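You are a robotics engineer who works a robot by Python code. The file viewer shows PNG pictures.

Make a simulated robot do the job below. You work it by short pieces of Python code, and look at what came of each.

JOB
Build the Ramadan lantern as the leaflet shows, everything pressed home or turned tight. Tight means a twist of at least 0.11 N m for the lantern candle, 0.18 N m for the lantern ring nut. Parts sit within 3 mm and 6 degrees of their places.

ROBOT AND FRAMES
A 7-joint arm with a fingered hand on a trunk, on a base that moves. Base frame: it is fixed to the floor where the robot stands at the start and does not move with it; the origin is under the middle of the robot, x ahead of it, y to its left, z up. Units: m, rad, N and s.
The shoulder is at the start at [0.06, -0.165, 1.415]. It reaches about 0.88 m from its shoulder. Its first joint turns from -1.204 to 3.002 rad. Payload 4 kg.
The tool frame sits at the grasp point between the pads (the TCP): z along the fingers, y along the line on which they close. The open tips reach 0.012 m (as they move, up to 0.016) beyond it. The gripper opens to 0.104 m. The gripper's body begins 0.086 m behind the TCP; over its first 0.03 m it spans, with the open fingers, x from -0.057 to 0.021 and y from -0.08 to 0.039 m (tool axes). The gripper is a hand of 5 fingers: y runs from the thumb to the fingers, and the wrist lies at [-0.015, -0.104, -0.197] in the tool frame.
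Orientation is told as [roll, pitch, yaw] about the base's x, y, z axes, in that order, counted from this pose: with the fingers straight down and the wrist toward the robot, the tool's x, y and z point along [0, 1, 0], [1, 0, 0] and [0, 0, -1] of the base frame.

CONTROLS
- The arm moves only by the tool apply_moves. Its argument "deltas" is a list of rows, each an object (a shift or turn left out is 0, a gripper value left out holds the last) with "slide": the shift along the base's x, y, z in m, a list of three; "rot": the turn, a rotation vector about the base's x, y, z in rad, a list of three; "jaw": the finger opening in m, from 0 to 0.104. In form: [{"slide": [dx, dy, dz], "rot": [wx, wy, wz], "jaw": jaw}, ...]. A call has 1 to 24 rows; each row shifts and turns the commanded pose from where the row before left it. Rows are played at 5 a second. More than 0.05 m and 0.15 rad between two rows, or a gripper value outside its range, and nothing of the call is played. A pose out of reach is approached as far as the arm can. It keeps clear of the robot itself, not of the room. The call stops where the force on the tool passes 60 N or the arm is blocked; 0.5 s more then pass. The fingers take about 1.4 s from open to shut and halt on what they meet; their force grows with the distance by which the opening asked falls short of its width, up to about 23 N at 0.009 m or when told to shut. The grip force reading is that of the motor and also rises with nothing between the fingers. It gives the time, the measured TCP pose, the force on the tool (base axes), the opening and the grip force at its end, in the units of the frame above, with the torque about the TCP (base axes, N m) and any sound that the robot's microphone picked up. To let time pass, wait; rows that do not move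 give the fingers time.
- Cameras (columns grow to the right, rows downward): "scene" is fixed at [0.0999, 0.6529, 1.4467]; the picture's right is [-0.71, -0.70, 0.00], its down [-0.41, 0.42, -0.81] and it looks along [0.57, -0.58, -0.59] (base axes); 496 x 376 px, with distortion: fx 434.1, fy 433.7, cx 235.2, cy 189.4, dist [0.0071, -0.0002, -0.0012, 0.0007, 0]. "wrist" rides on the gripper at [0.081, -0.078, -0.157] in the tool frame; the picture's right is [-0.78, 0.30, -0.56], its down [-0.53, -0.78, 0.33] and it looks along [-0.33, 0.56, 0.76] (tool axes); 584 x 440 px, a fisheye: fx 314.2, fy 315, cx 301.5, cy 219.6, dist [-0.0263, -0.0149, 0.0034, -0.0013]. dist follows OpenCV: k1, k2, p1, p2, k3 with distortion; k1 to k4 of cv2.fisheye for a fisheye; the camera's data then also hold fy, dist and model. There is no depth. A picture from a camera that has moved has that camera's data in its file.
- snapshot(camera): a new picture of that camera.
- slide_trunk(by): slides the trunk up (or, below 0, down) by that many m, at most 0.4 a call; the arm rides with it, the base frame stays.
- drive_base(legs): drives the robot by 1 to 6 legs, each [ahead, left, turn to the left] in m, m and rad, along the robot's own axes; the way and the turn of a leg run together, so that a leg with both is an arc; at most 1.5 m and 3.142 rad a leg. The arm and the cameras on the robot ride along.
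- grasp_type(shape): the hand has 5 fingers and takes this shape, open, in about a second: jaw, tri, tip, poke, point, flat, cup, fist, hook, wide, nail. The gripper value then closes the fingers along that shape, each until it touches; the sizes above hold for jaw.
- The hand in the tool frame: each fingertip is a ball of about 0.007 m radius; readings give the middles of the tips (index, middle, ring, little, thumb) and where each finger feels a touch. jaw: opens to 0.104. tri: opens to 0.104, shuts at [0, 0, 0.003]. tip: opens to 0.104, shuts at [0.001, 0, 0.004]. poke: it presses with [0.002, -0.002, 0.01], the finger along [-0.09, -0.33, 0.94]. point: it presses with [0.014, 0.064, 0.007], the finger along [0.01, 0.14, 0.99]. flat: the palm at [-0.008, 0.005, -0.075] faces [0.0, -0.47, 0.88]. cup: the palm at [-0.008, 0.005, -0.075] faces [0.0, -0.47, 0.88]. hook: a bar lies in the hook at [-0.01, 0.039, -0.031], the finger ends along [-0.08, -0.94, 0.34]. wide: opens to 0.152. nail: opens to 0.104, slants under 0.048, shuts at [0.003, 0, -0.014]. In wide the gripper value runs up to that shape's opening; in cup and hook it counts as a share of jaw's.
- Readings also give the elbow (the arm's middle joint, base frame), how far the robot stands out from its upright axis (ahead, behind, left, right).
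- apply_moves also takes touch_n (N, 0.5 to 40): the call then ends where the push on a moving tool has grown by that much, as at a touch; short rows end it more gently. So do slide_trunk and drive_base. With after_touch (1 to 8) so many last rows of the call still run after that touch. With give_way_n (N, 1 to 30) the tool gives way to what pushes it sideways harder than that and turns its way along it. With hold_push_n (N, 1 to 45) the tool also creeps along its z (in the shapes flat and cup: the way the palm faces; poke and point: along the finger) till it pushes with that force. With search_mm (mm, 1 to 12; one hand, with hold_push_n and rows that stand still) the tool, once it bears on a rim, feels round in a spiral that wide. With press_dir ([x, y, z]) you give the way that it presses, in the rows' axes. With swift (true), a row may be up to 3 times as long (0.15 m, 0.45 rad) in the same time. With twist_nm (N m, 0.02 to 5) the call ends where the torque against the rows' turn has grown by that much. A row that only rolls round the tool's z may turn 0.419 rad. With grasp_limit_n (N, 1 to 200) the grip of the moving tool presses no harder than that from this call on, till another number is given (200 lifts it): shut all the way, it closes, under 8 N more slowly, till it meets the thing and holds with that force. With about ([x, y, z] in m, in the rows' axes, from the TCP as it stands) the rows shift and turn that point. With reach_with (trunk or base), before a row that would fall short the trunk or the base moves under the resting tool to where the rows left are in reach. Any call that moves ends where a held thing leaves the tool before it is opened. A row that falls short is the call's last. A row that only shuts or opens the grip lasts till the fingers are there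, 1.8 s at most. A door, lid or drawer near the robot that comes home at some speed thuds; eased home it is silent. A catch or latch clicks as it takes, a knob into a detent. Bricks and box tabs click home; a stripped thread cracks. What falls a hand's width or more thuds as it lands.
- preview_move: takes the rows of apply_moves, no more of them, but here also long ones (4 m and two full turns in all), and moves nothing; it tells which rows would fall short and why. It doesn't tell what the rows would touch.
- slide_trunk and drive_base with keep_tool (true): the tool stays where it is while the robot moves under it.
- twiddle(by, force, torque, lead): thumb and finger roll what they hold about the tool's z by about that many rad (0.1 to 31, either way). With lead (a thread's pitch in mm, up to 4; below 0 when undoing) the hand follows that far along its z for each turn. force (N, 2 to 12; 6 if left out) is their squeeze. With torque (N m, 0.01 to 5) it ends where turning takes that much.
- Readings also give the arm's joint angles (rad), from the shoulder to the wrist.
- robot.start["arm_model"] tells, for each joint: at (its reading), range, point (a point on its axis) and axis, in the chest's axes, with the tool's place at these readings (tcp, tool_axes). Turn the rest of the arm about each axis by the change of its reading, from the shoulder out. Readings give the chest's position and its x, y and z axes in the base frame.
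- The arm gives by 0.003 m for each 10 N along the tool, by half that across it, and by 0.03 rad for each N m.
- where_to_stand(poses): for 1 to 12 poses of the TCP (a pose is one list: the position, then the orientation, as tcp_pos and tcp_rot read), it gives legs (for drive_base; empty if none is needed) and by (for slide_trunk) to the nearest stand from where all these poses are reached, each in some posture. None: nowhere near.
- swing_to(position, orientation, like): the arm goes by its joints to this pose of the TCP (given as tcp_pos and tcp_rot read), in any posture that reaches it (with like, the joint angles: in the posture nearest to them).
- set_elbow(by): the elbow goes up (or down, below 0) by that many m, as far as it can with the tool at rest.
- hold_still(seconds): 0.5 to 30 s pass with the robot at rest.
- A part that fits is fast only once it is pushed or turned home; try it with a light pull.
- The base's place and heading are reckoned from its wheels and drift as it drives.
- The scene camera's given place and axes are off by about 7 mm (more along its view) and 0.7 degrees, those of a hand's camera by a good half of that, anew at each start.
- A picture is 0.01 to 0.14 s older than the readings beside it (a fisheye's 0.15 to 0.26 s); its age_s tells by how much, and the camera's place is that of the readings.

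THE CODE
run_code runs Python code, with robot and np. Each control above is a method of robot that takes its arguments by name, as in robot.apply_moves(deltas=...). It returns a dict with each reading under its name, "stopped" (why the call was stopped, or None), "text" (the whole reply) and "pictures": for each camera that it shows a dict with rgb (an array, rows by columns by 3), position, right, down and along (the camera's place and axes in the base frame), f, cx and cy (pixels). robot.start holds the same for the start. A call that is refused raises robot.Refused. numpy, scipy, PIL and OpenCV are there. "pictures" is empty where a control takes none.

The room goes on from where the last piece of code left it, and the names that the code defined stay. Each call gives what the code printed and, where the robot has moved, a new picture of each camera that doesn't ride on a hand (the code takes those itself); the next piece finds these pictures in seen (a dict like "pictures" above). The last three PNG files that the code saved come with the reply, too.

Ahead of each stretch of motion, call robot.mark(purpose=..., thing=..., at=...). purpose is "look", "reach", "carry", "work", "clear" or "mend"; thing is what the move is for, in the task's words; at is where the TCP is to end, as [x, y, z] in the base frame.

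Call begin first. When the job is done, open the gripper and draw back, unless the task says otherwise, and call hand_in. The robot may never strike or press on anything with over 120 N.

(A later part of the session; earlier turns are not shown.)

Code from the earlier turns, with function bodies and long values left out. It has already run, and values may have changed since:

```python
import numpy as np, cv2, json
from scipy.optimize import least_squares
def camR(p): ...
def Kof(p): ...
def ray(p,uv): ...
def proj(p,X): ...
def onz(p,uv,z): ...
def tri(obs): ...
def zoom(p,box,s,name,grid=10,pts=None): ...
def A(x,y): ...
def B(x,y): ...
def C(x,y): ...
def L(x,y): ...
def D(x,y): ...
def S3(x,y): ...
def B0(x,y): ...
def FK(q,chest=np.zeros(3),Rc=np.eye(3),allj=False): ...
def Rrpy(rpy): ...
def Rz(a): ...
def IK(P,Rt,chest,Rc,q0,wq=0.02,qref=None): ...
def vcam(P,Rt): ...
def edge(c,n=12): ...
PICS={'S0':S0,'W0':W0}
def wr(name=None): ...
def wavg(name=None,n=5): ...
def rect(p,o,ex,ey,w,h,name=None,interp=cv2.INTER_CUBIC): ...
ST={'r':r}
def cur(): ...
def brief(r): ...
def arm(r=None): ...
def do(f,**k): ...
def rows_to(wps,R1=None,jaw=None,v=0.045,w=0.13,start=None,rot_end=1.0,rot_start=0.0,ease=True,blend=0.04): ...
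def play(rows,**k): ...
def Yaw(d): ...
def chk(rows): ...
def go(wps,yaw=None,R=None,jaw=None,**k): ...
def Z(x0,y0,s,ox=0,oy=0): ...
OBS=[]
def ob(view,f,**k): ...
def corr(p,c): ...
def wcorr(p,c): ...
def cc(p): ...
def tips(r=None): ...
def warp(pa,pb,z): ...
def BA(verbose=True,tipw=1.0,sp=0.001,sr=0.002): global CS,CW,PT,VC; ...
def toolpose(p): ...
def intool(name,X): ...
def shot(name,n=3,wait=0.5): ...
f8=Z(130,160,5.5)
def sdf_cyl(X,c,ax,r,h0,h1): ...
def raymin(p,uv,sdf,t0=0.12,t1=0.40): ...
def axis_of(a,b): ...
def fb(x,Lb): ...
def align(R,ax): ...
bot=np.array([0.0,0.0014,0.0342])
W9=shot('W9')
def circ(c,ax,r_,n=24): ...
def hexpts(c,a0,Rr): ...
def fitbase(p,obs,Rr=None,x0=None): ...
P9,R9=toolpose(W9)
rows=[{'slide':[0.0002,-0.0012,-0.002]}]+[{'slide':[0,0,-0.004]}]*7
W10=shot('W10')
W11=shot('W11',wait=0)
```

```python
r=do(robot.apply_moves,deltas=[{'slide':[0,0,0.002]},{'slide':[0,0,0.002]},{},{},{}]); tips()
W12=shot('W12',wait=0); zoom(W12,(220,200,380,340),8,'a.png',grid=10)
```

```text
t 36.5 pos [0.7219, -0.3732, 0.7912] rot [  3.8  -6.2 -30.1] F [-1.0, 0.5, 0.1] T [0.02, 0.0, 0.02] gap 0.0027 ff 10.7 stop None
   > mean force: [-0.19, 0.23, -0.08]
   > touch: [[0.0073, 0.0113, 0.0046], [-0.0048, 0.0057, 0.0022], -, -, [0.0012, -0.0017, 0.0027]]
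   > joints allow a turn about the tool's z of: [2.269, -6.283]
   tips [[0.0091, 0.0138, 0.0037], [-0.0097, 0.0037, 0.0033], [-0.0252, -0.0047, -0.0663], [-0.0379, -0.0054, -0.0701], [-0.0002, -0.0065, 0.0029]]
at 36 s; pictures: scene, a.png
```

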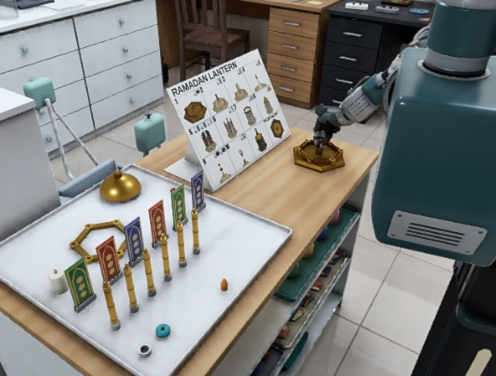

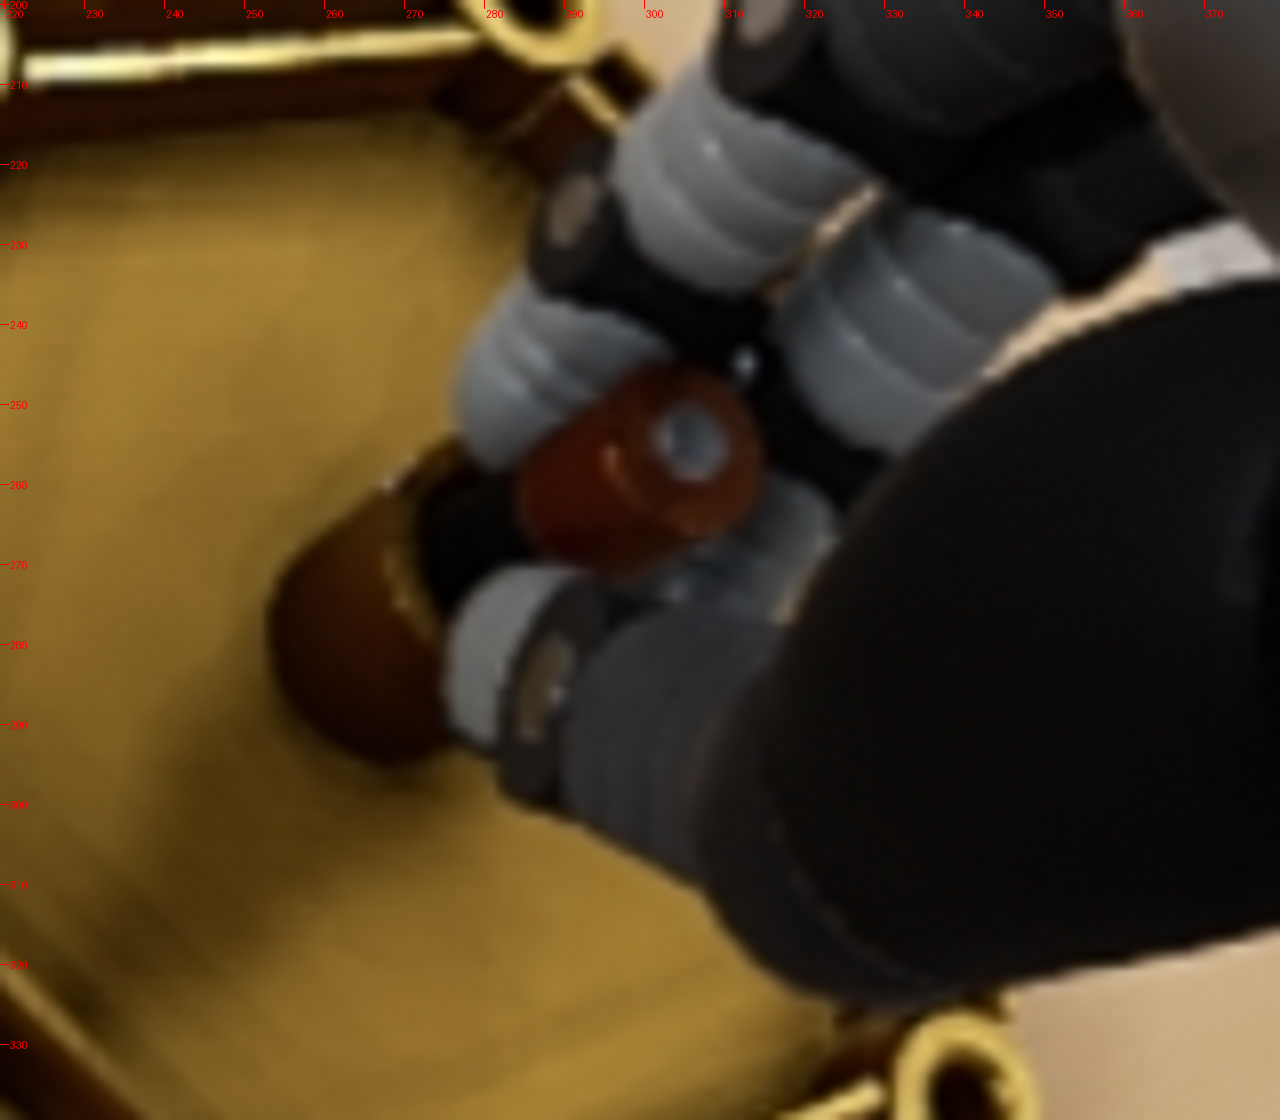

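```python
r=do(robot.apply_moves,deltas=[{}]*10,hold_push_n=17,press_dir=[0,0,-1],grasp_limit_n=20); tips()
W13=shot('W13',wait=0); zoom(W13,(220,200,380,340),8,'a.png',grid=10)
r=do(robot.apply_moves,deltas=[{'slide':[0,0,0.004]},{'slide':[0,0,0.0035]},{},{},{}]); tips()
W14=shot('W14',wait=0); zoom(W14,(220,200,380,340),8,'b.png',grid=10)
```

```text
t 38.6 pos [0.7211, -0.3753, 0.7884] rot [  4.   -6.6 -30.2] F [-5.1, 2.7, 16.9] T [0.04, -0.03, -0.02] gap 0.004 ff 19.9 stop None
   > mean force: [-3.67, 2.51, 14.65]
   > touch: [[0.0089, 0.0105, 0.0041], [-0.0035, 0.0051, 0.0027], -, -, [0.0017, -0.0017, 0.0038]]
   > joints allow a turn about the tool's z of: [2.269, -1.745]
   tips [[0.0116, 0.0145, 0.0043], [-0.01, 0.002, 0.0011], [-0.0252, -0.0047, -0.0663], [-0.0379, -0.0054, -0.0701], [-0.0002, -0.0048, 0.0021]]
t 39.9 pos [0.7224, -0.3757, 0.7907] rot [  3.9  -6.2 -30.1] F [-5.1, 2.9, 1.4] T [0.04, 0.05, 0.05] gap 0.003 ff 20.2 stop None
   > mean force: [-4.88, 3.4, 1.38]
   > touch: [[0.0095, 0.0115, 0.0033], [-0.0029, 0.0043, 0.0025], -, -, [0.0009, -0.0019, 0.0017]]
   > joints allow a turn about the tool's z of: [2.269, -6.283]
   tips [[0.0116, 0.0145, 0.0043], [-0.0083, 0.0007, 0.0012], [-0.0252, -0.0047, -0.0663], [-0.0379, -0.0054, -0.0701], [-0.0002, -0.0048, 0.0021]]
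at 40 s; pictures: scene, a.png, b.png
```

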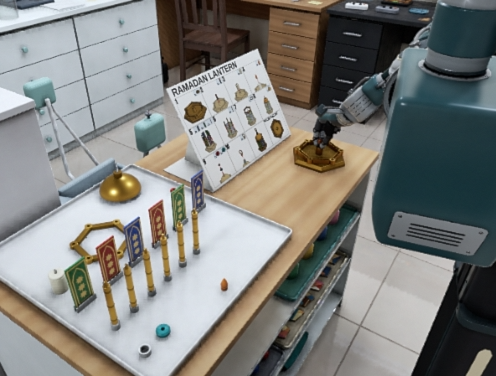

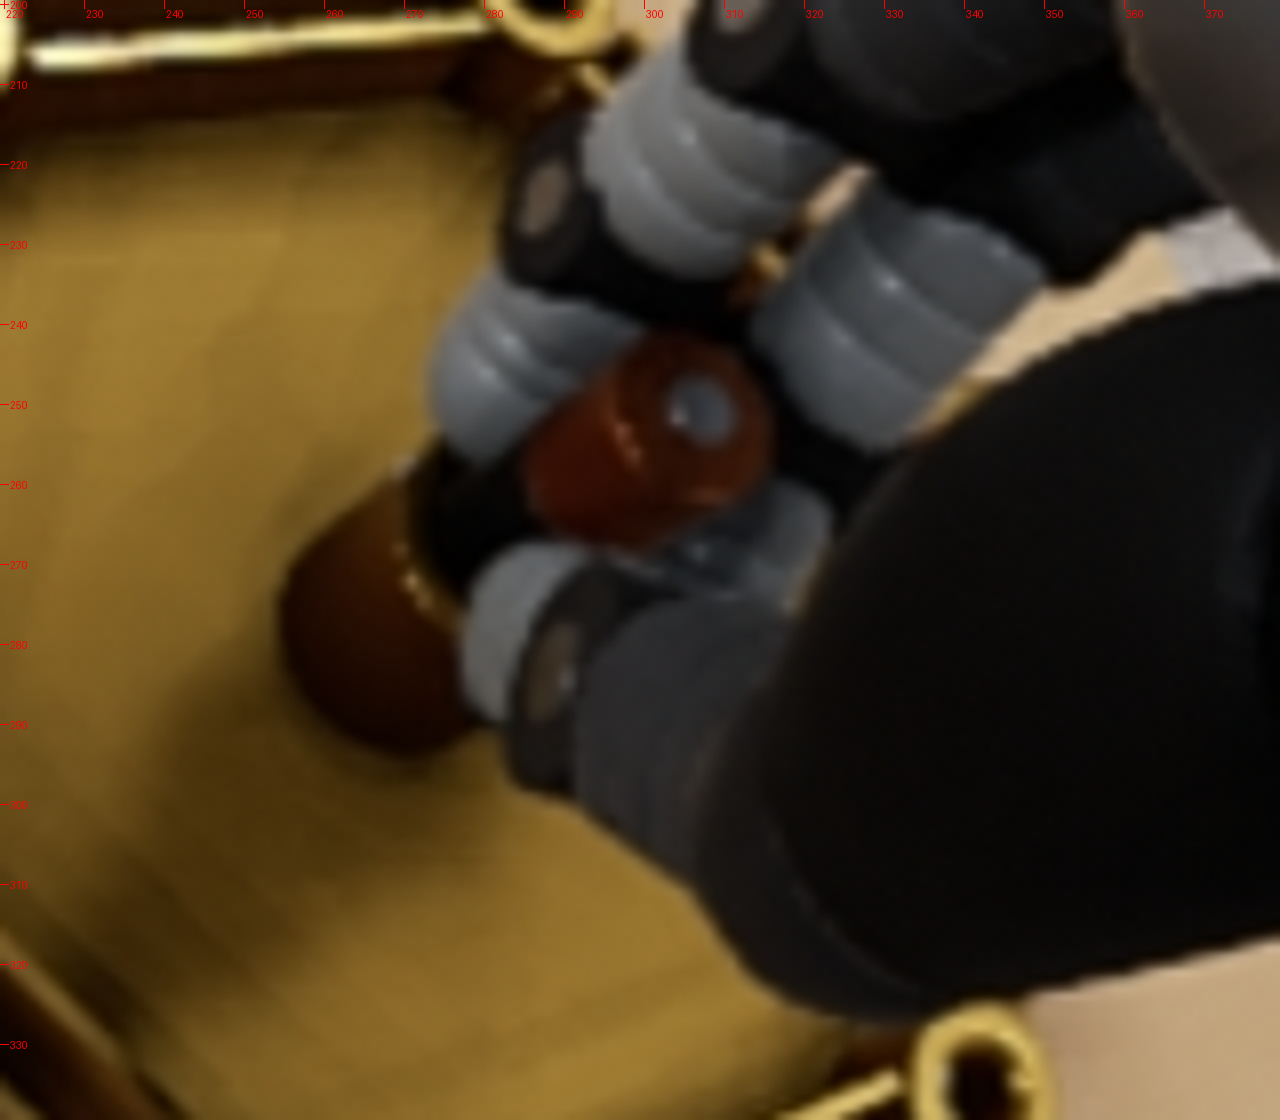

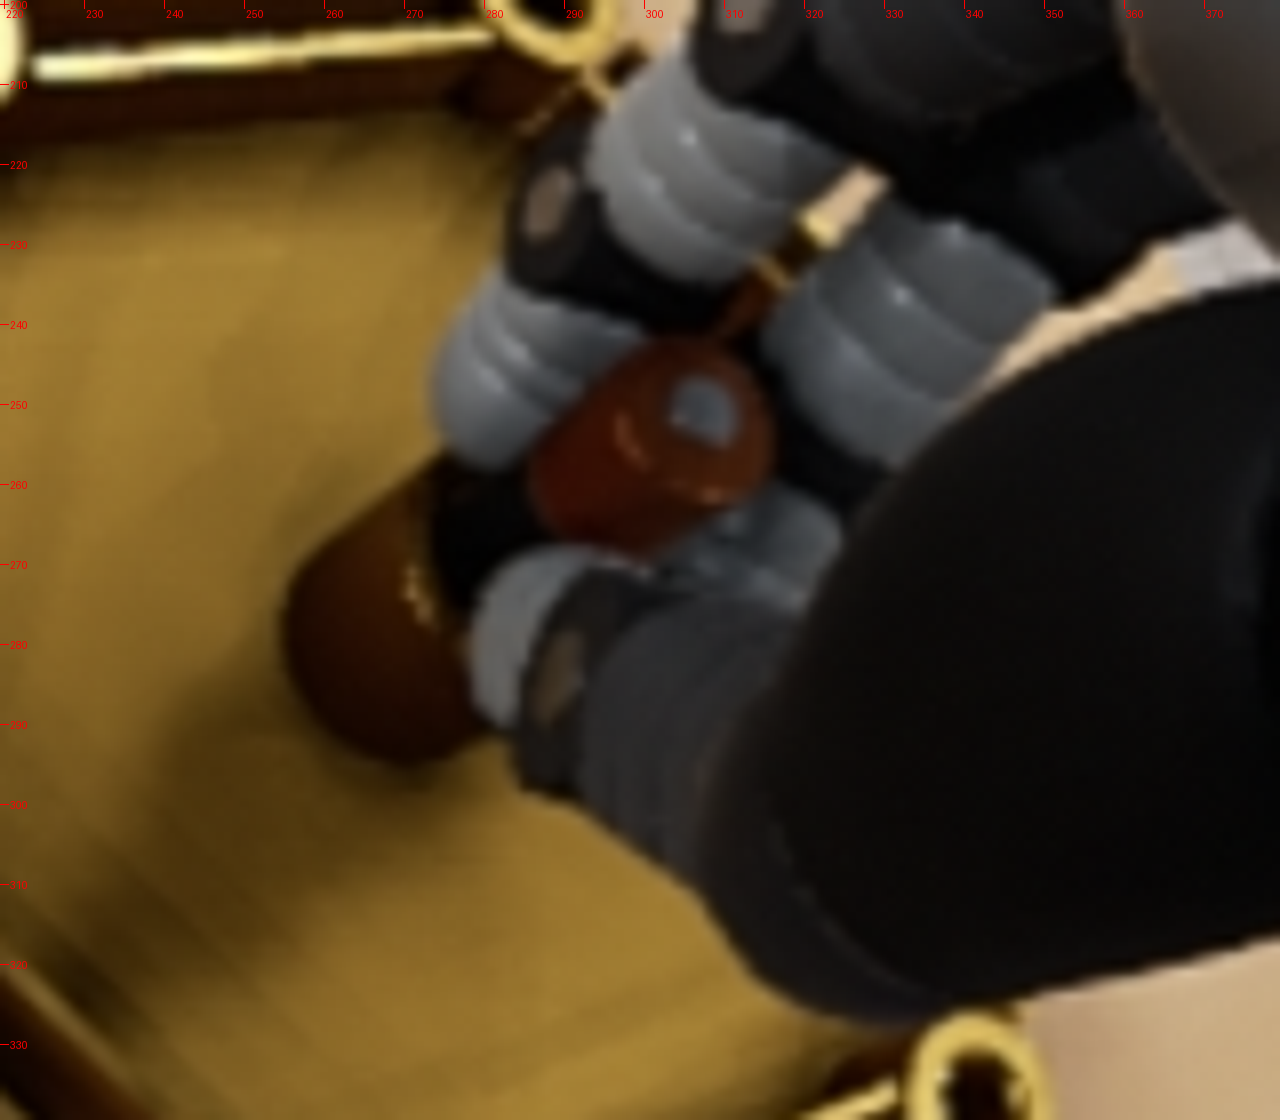

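```python
r=do(robot.apply_moves,deltas=[{'slide':[-0.0007,0.0005,0.002]},{},{},{}]); tips()
W15=shot('W15',wait=0); zoom(W15,(220,200,380,340),8,'b.png',grid=10)
```

```text
t 40.7 pos [0.7227, -0.3746, 0.7894] rot [  3.8  -6.2 -30.1] F [-2.6, 0.4, -0.3] T [-0.03, 0.03, 0.01] gap 0.0025 ff 19.9 stop None
   > mean force: [-2.77, 0.33, -0.92]
   > touch: [[0.0087, 0.0113, 0.0035], [-0.0034, 0.0033, 0.0013], -, -, [0.0013, -0.0005, 0.0023]]
   > joints allow a turn about the tool's z of: [2.269, -6.283]
   tips [[0.0109, 0.0136, 0.0046], [-0.0077, -0.0004, 0.0003], [-0.0252, -0.0047, -0.0663], [-0.0379, -0.0054, -0.0701], [-0.0002, -0.0048, 0.0021]]
at 41 s; pictures: scene, b.png
```

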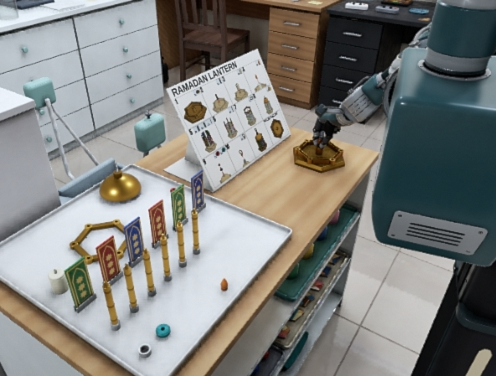

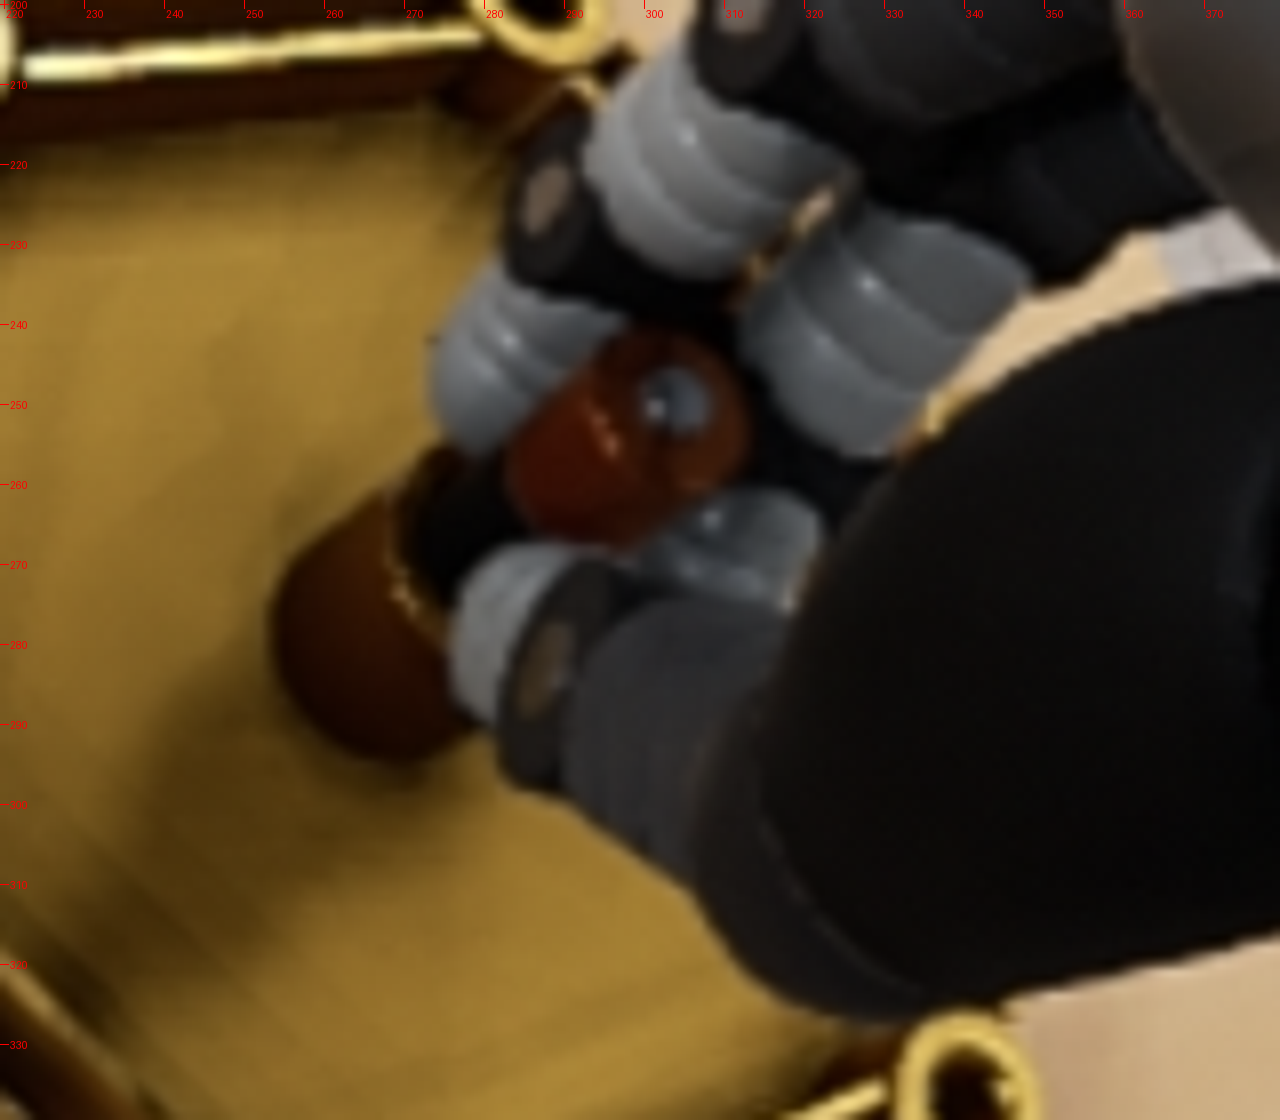

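```python
robot.mark(purpose='clear',thing='battery',at=[0.727,-0.36,0.87])
r=do(robot.apply_moves,deltas=[{'slide':[0,0,-0.0015],'jaw':0.035},{},{}],grasp_limit_n=200)
P,R=cur()
r=go([P+[0,0,0.04],[0.73,-0.35,0.875]],yaw=-22,rot_start=0.3,v=0.03); 
W16=shot('W16'); zoom(W16,(110,180,370,440),5.5,'a.png',grid=10)
zoom(robot.snapshot(camera='scene')['pictures']['scene'],(295,95,350,175),12,'b.png',grid=5)
```

```text
t 41.8 pos [0.7222, -0.3739, 0.7892] rot [  3.9  -6.3 -30.1] F [0.2, 0.3, -0.5] T [-0.01, 0.02, -0.05] gap 0.0288 ff 0.1 stop None
   > mean force: [-1.19, -0.9, 0.28]
   > joints allow a turn about the tool's z of: [2.269, -6.283]
t 43.3 pos [0.7297, -0.3497, 0.8757] rot [ -0.1   0.1 -21.8] F [0.3, -0.3, 0.5] T [0.01, 0.01, 0.02] gap 0.0362 ff 0.2 stop None
   > joints allow a turn about the tool's z of: [2.443, -6.283]
at 44 s; pictures: scene, a.png, b.png
```

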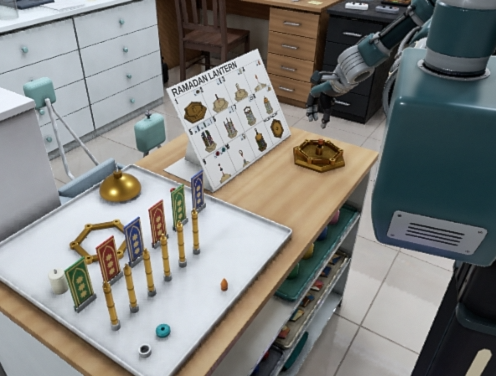

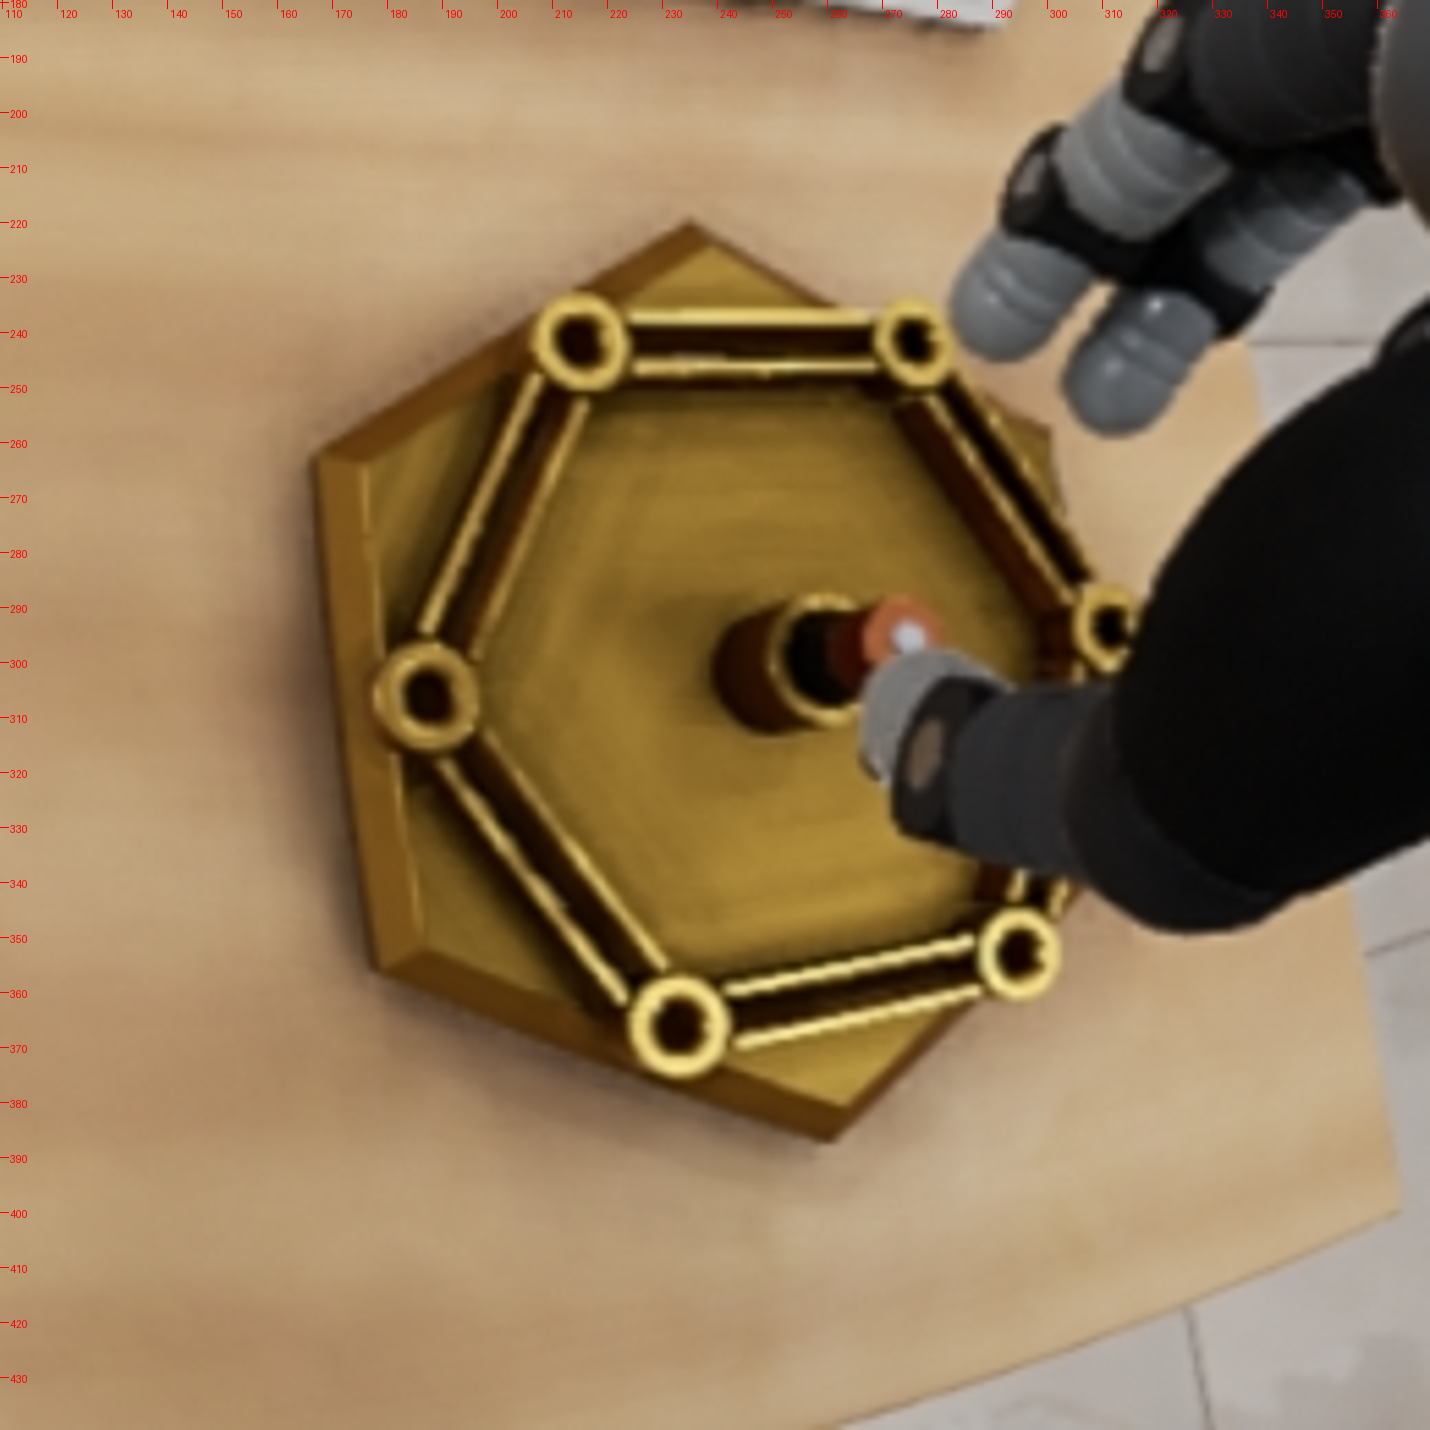

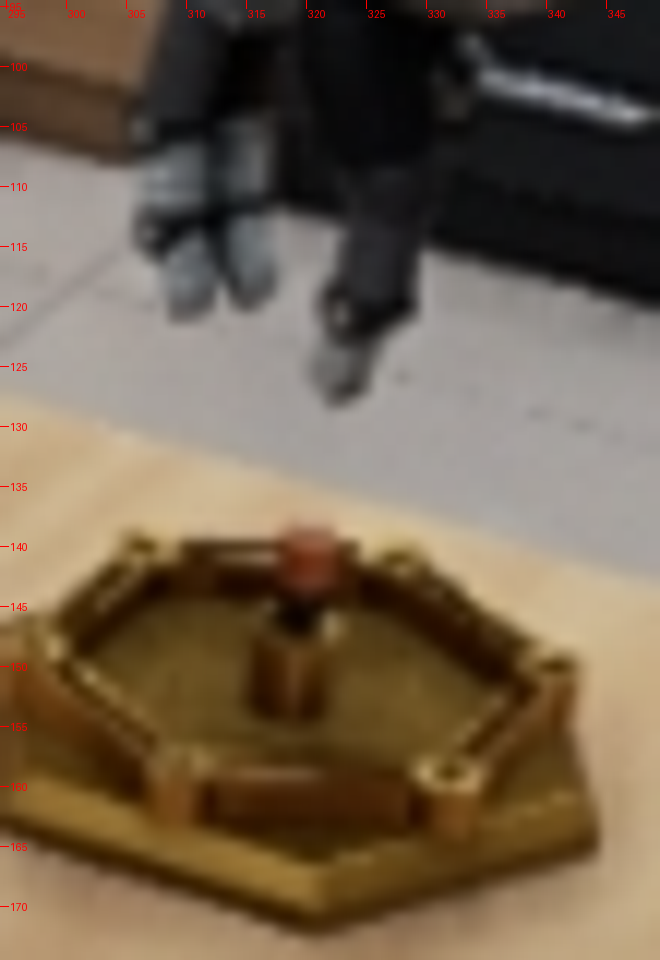

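```python
BASE=np.array([0.7287,-0.3745,0.768,np.radians(-19.0)])
def findring(p,c,rin=0.0036,r1=0.0055,r2=0.0078,srch=0.005,res=0.00025):
    half=r2+0.001; n=int((half+srch)/res); gx,gy=np.meshgrid(np.arange(-n,n+1)*res,np.arange(-n,n+1)*res)
    X=np.c_[c[0]+gx.ravel(),c[1]+gy.ravel(),np.full(gx.size,c[2])]
    uv=proj(p,X).astype(np.float32).reshape(gx.shape+(2,))
    im=cv2.remap(p['rgb'],uv[...,0],uv[...,1],cv2.INTER_CUBIC).astype(np.float32); g=np.sqrt(np.clip(im[...,0]+im[...,1]-im[...,2]*0.8,0,None))
    m=int(half/res); tx,ty=np.meshgrid(np.arange(-m,m+1)*res,np.arange(-m,m+1)*res); rr=np.hypot(tx,ty)
    T=np.clip((rr-rin)/(r1-rin),0,1).astype(np.float32); M=(rr<r2).astype(np.float32)
    s=cv2.matchTemplate(g,T,cv2.TM_CCOEFF_NORMED,mask=M); s=np.nan_to_num(s); j,i=np.unravel_index(s.argmax(),s.shape)
    k=n-m
    return np.array([c[0]+(i-k)*res,c[1]+(j-k)*res,c[2]]),s.max()
def autobase(pic,thr=0.85,show=True):
    p=cc(pic); H=hexpts(BASE[:3],BASE[3],0.066); o={}; sc=[]
    for i in range(6):
        X,s_=findring(p,H[i]); sc.append(round(float(s_),2))
        if s_>thr: o[i]=proj(p,X)
    def f(x):
        Hh=hexpts(x[:3],x[3],0.066)
        return np.r_[np.concatenate([(proj(p,Hh[i])-uv)/0.25 for i,uv in o.items()]),(x[2]-BASE[2])/0.001,(x[3]-BASE[3])/0.01]
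    if not o: print('no sockets',sc); return None
    s=least_squares(f,BASE,x_scale=0.001)
    if show: print('base',s.x[:3],round(np.degrees(s.x[3]),2),'scores',sc,'maxres',round(np.abs(s.fun[:-2]).max()*0.25,2))
    return s.x
for v in ('W8','W9','W10','W15','W16'): autobase(PICS[v])
x=autobase(W16); d=ray(cc(W16),Z(110,180,5.5)(908,636)); o=cc(W16)['position']; t=((x[:2]-o[:2])@d[:2])/(d[:2]@d[:2]); print('battery top',o+t*d)
robot.mark(purpose='reach',thing='lantern candle',at=[0.795,0.451,0.78])
r=do(robot.grasp_type,shape='tip'); tips()
r=go([[0.765,-0.10,0.925],[0.80,0.10,0.925]],yaw=20,jaw=0.055); arm(); tips()
W17=shot('W17'); zoom(W17,(0,0,584,440),2.5,'a.png',grid=20)
```

```text
base [ 0.7292 -0.3736  0.7691] -19.04 scores [0.95, 0.46, 0.97, 0.98, 0.95, 0.97] maxres 0.21
base [ 0.7279 -0.3745  0.7684] -19.04 scores [0.93, 0.28, 0.96, 0.97, 0.96, 0.98] maxres 0.15
base [ 0.728 -0.375  0.769] -18.98 scores [0.94, 0.31, 0.96, 0.97, 0.98, 0.97] maxres 0.38
base [ 0.7276 -0.3734  0.7688] -19.1 scores [0.93, 0.32, 0.96, 0.97, 0.98, 0.97] maxres 0.5
base [ 0.7277 -0.376   0.769 ] -19.06 scores [0.93, 0.75, 0.96, 0.98, 0.96, 0.97] maxres 0.32
base [ 0.7277 -0.376   0.769 ] -19.06 scores [0.93, 0.75, 0.96, 0.98, 0.96, 0.97] maxres 0.32
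battery top [ 0.7275 -0.3761  0.806 ]
t 44.7 pos [0.7296, -0.3499, 0.8754] rot [  0.   -0.1 -22.1] F [0.6, -0.9, -0.1] T [0.0, 0.0, -0.01] gap 0.0988 ff 0.0 stop None
   tips [[-0.0009, 0.0575, 0.0022], [-0.0092, -0.0041, -0.0428], [-0.024, -0.007, -0.0556], [-0.0355, -0.0081, -0.0621], [0.0007, -0.0593, 0.0022]]
t 47.6 pos [0.801, 0.1021, 0.9251] rot [ 0.3  0.3 20.1] F [0.3, -0.6, -0.4] T [0.02, -0.01, 0.01] gap 0.0552 ff 0.0 stop None
   > joints allow a turn about the tool's z of: [2.094, -3.665]
   q [0.738, 0.977, -0.742, 2.053, 0.724, -1.428, 0.88] elb [0.5948, -0.2359, 1.0461] chest [0.2284, 0.0762, 1.1856]
   tips [[-0.0002, 0.0331, 0.0041], [-0.0092, -0.0044, -0.0467], [-0.0249, -0.0068, -0.0565], [-0.0361, -0.0088, -0.0623], [0.0006, -0.0351, 0.0028]]
at 48 s; pictures: scene, a.png
```

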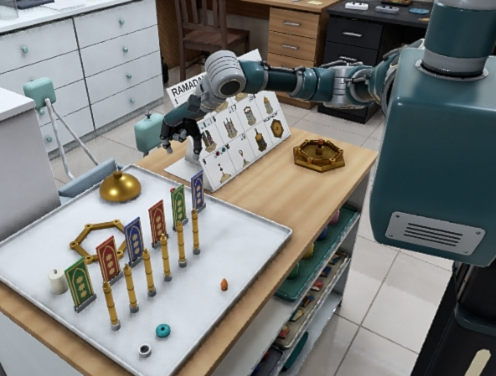

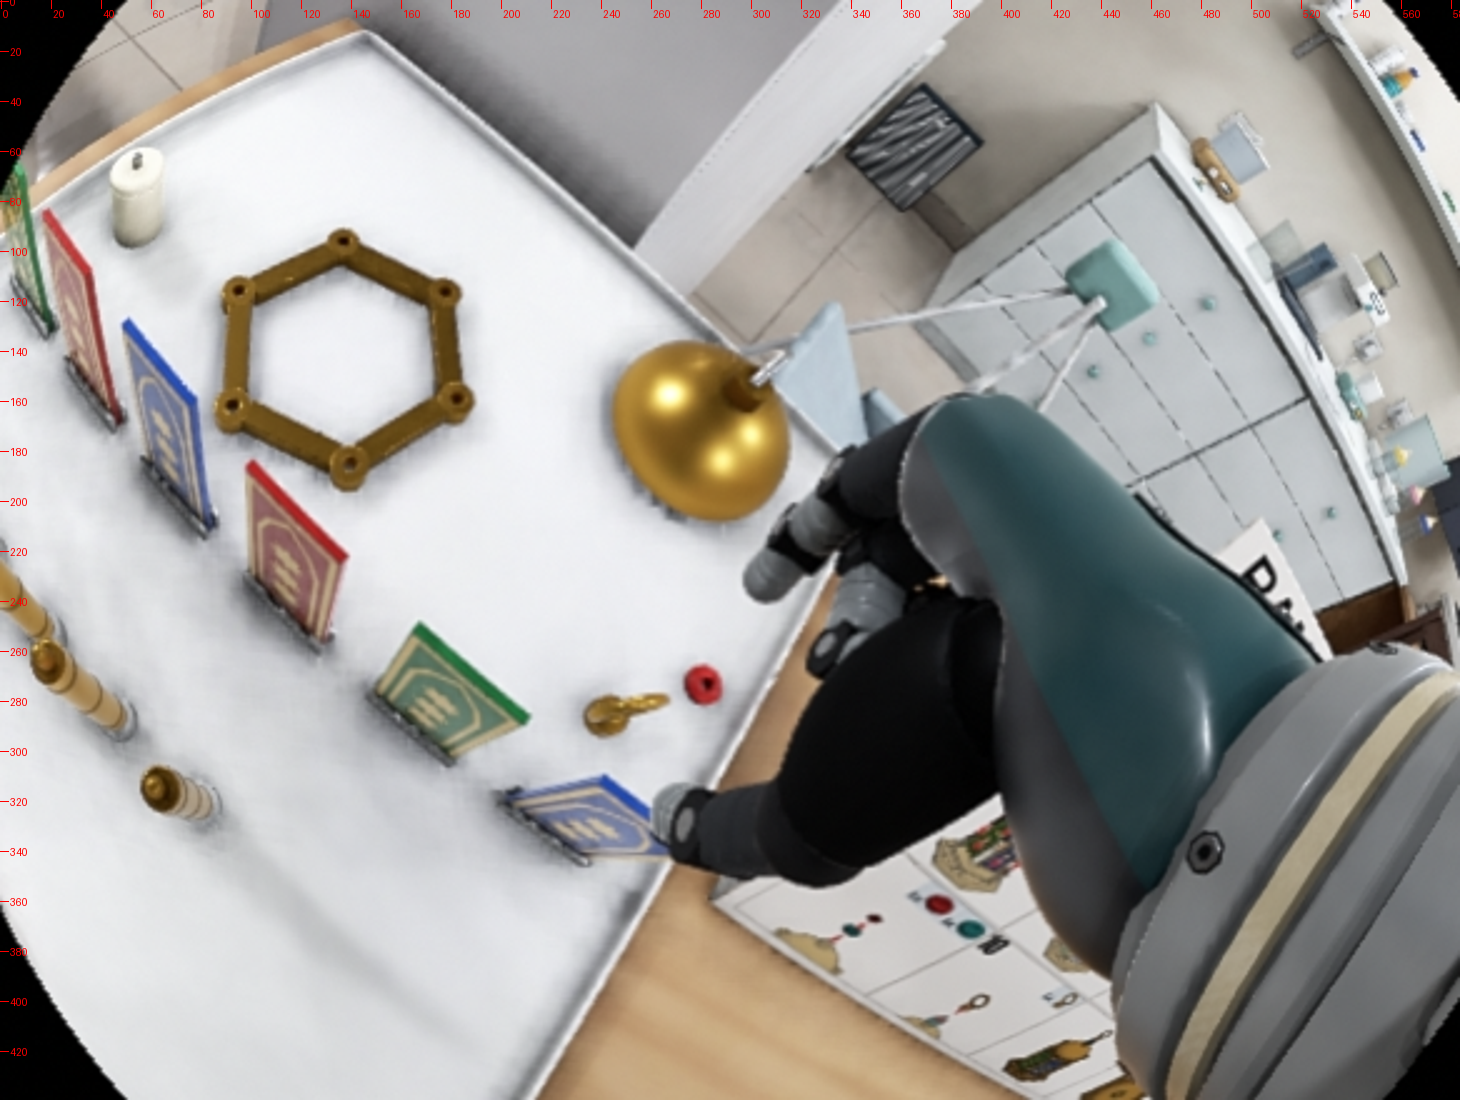

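```python
BASE=np.array([0.728,-0.3747,0.7687,np.radians(-19.04)])
r=go([[0.793,0.44,0.915],[0.795,0.451,0.835]],yaw=55,rot_end=0.8,blend=0.05); arm(); tips()
W18=shot('W18'); zoom(W18,(100,120,400,400),5,'a.png',grid=10,pts=proj(cc(W18),PT['wick']))
zoom(W17,(0,40,300,340),5,'b.png',grid=0)
```

```text
t 50.9 pos [0.7963, 0.4488, 0.8361] rot [-0.2 -0.3 54.8] F [-0.5, -1.4, 0.6] T [-0.05, 0.0, -0.02] gap 0.0552 ff 0.2 stop None
   > joints allow a turn about the tool's z of: [1.396, -0.873]
   q [1.023, 0.106, -1.061, 1.103, 0.682, -1.042, 0.328] elb [0.6262, 0.056, 1.0166] chest [0.2298, 0.079, 1.1849]
   tips [[-0.0002, 0.0331, 0.0041], [-0.0092, -0.0044, -0.0467], [-0.0249, -0.0068, -0.0565], [-0.0361, -0.0088, -0.0623], [0.0006, -0.0351, 0.0028]]
at 51 s; pictures: scene, a.png, b.png
```

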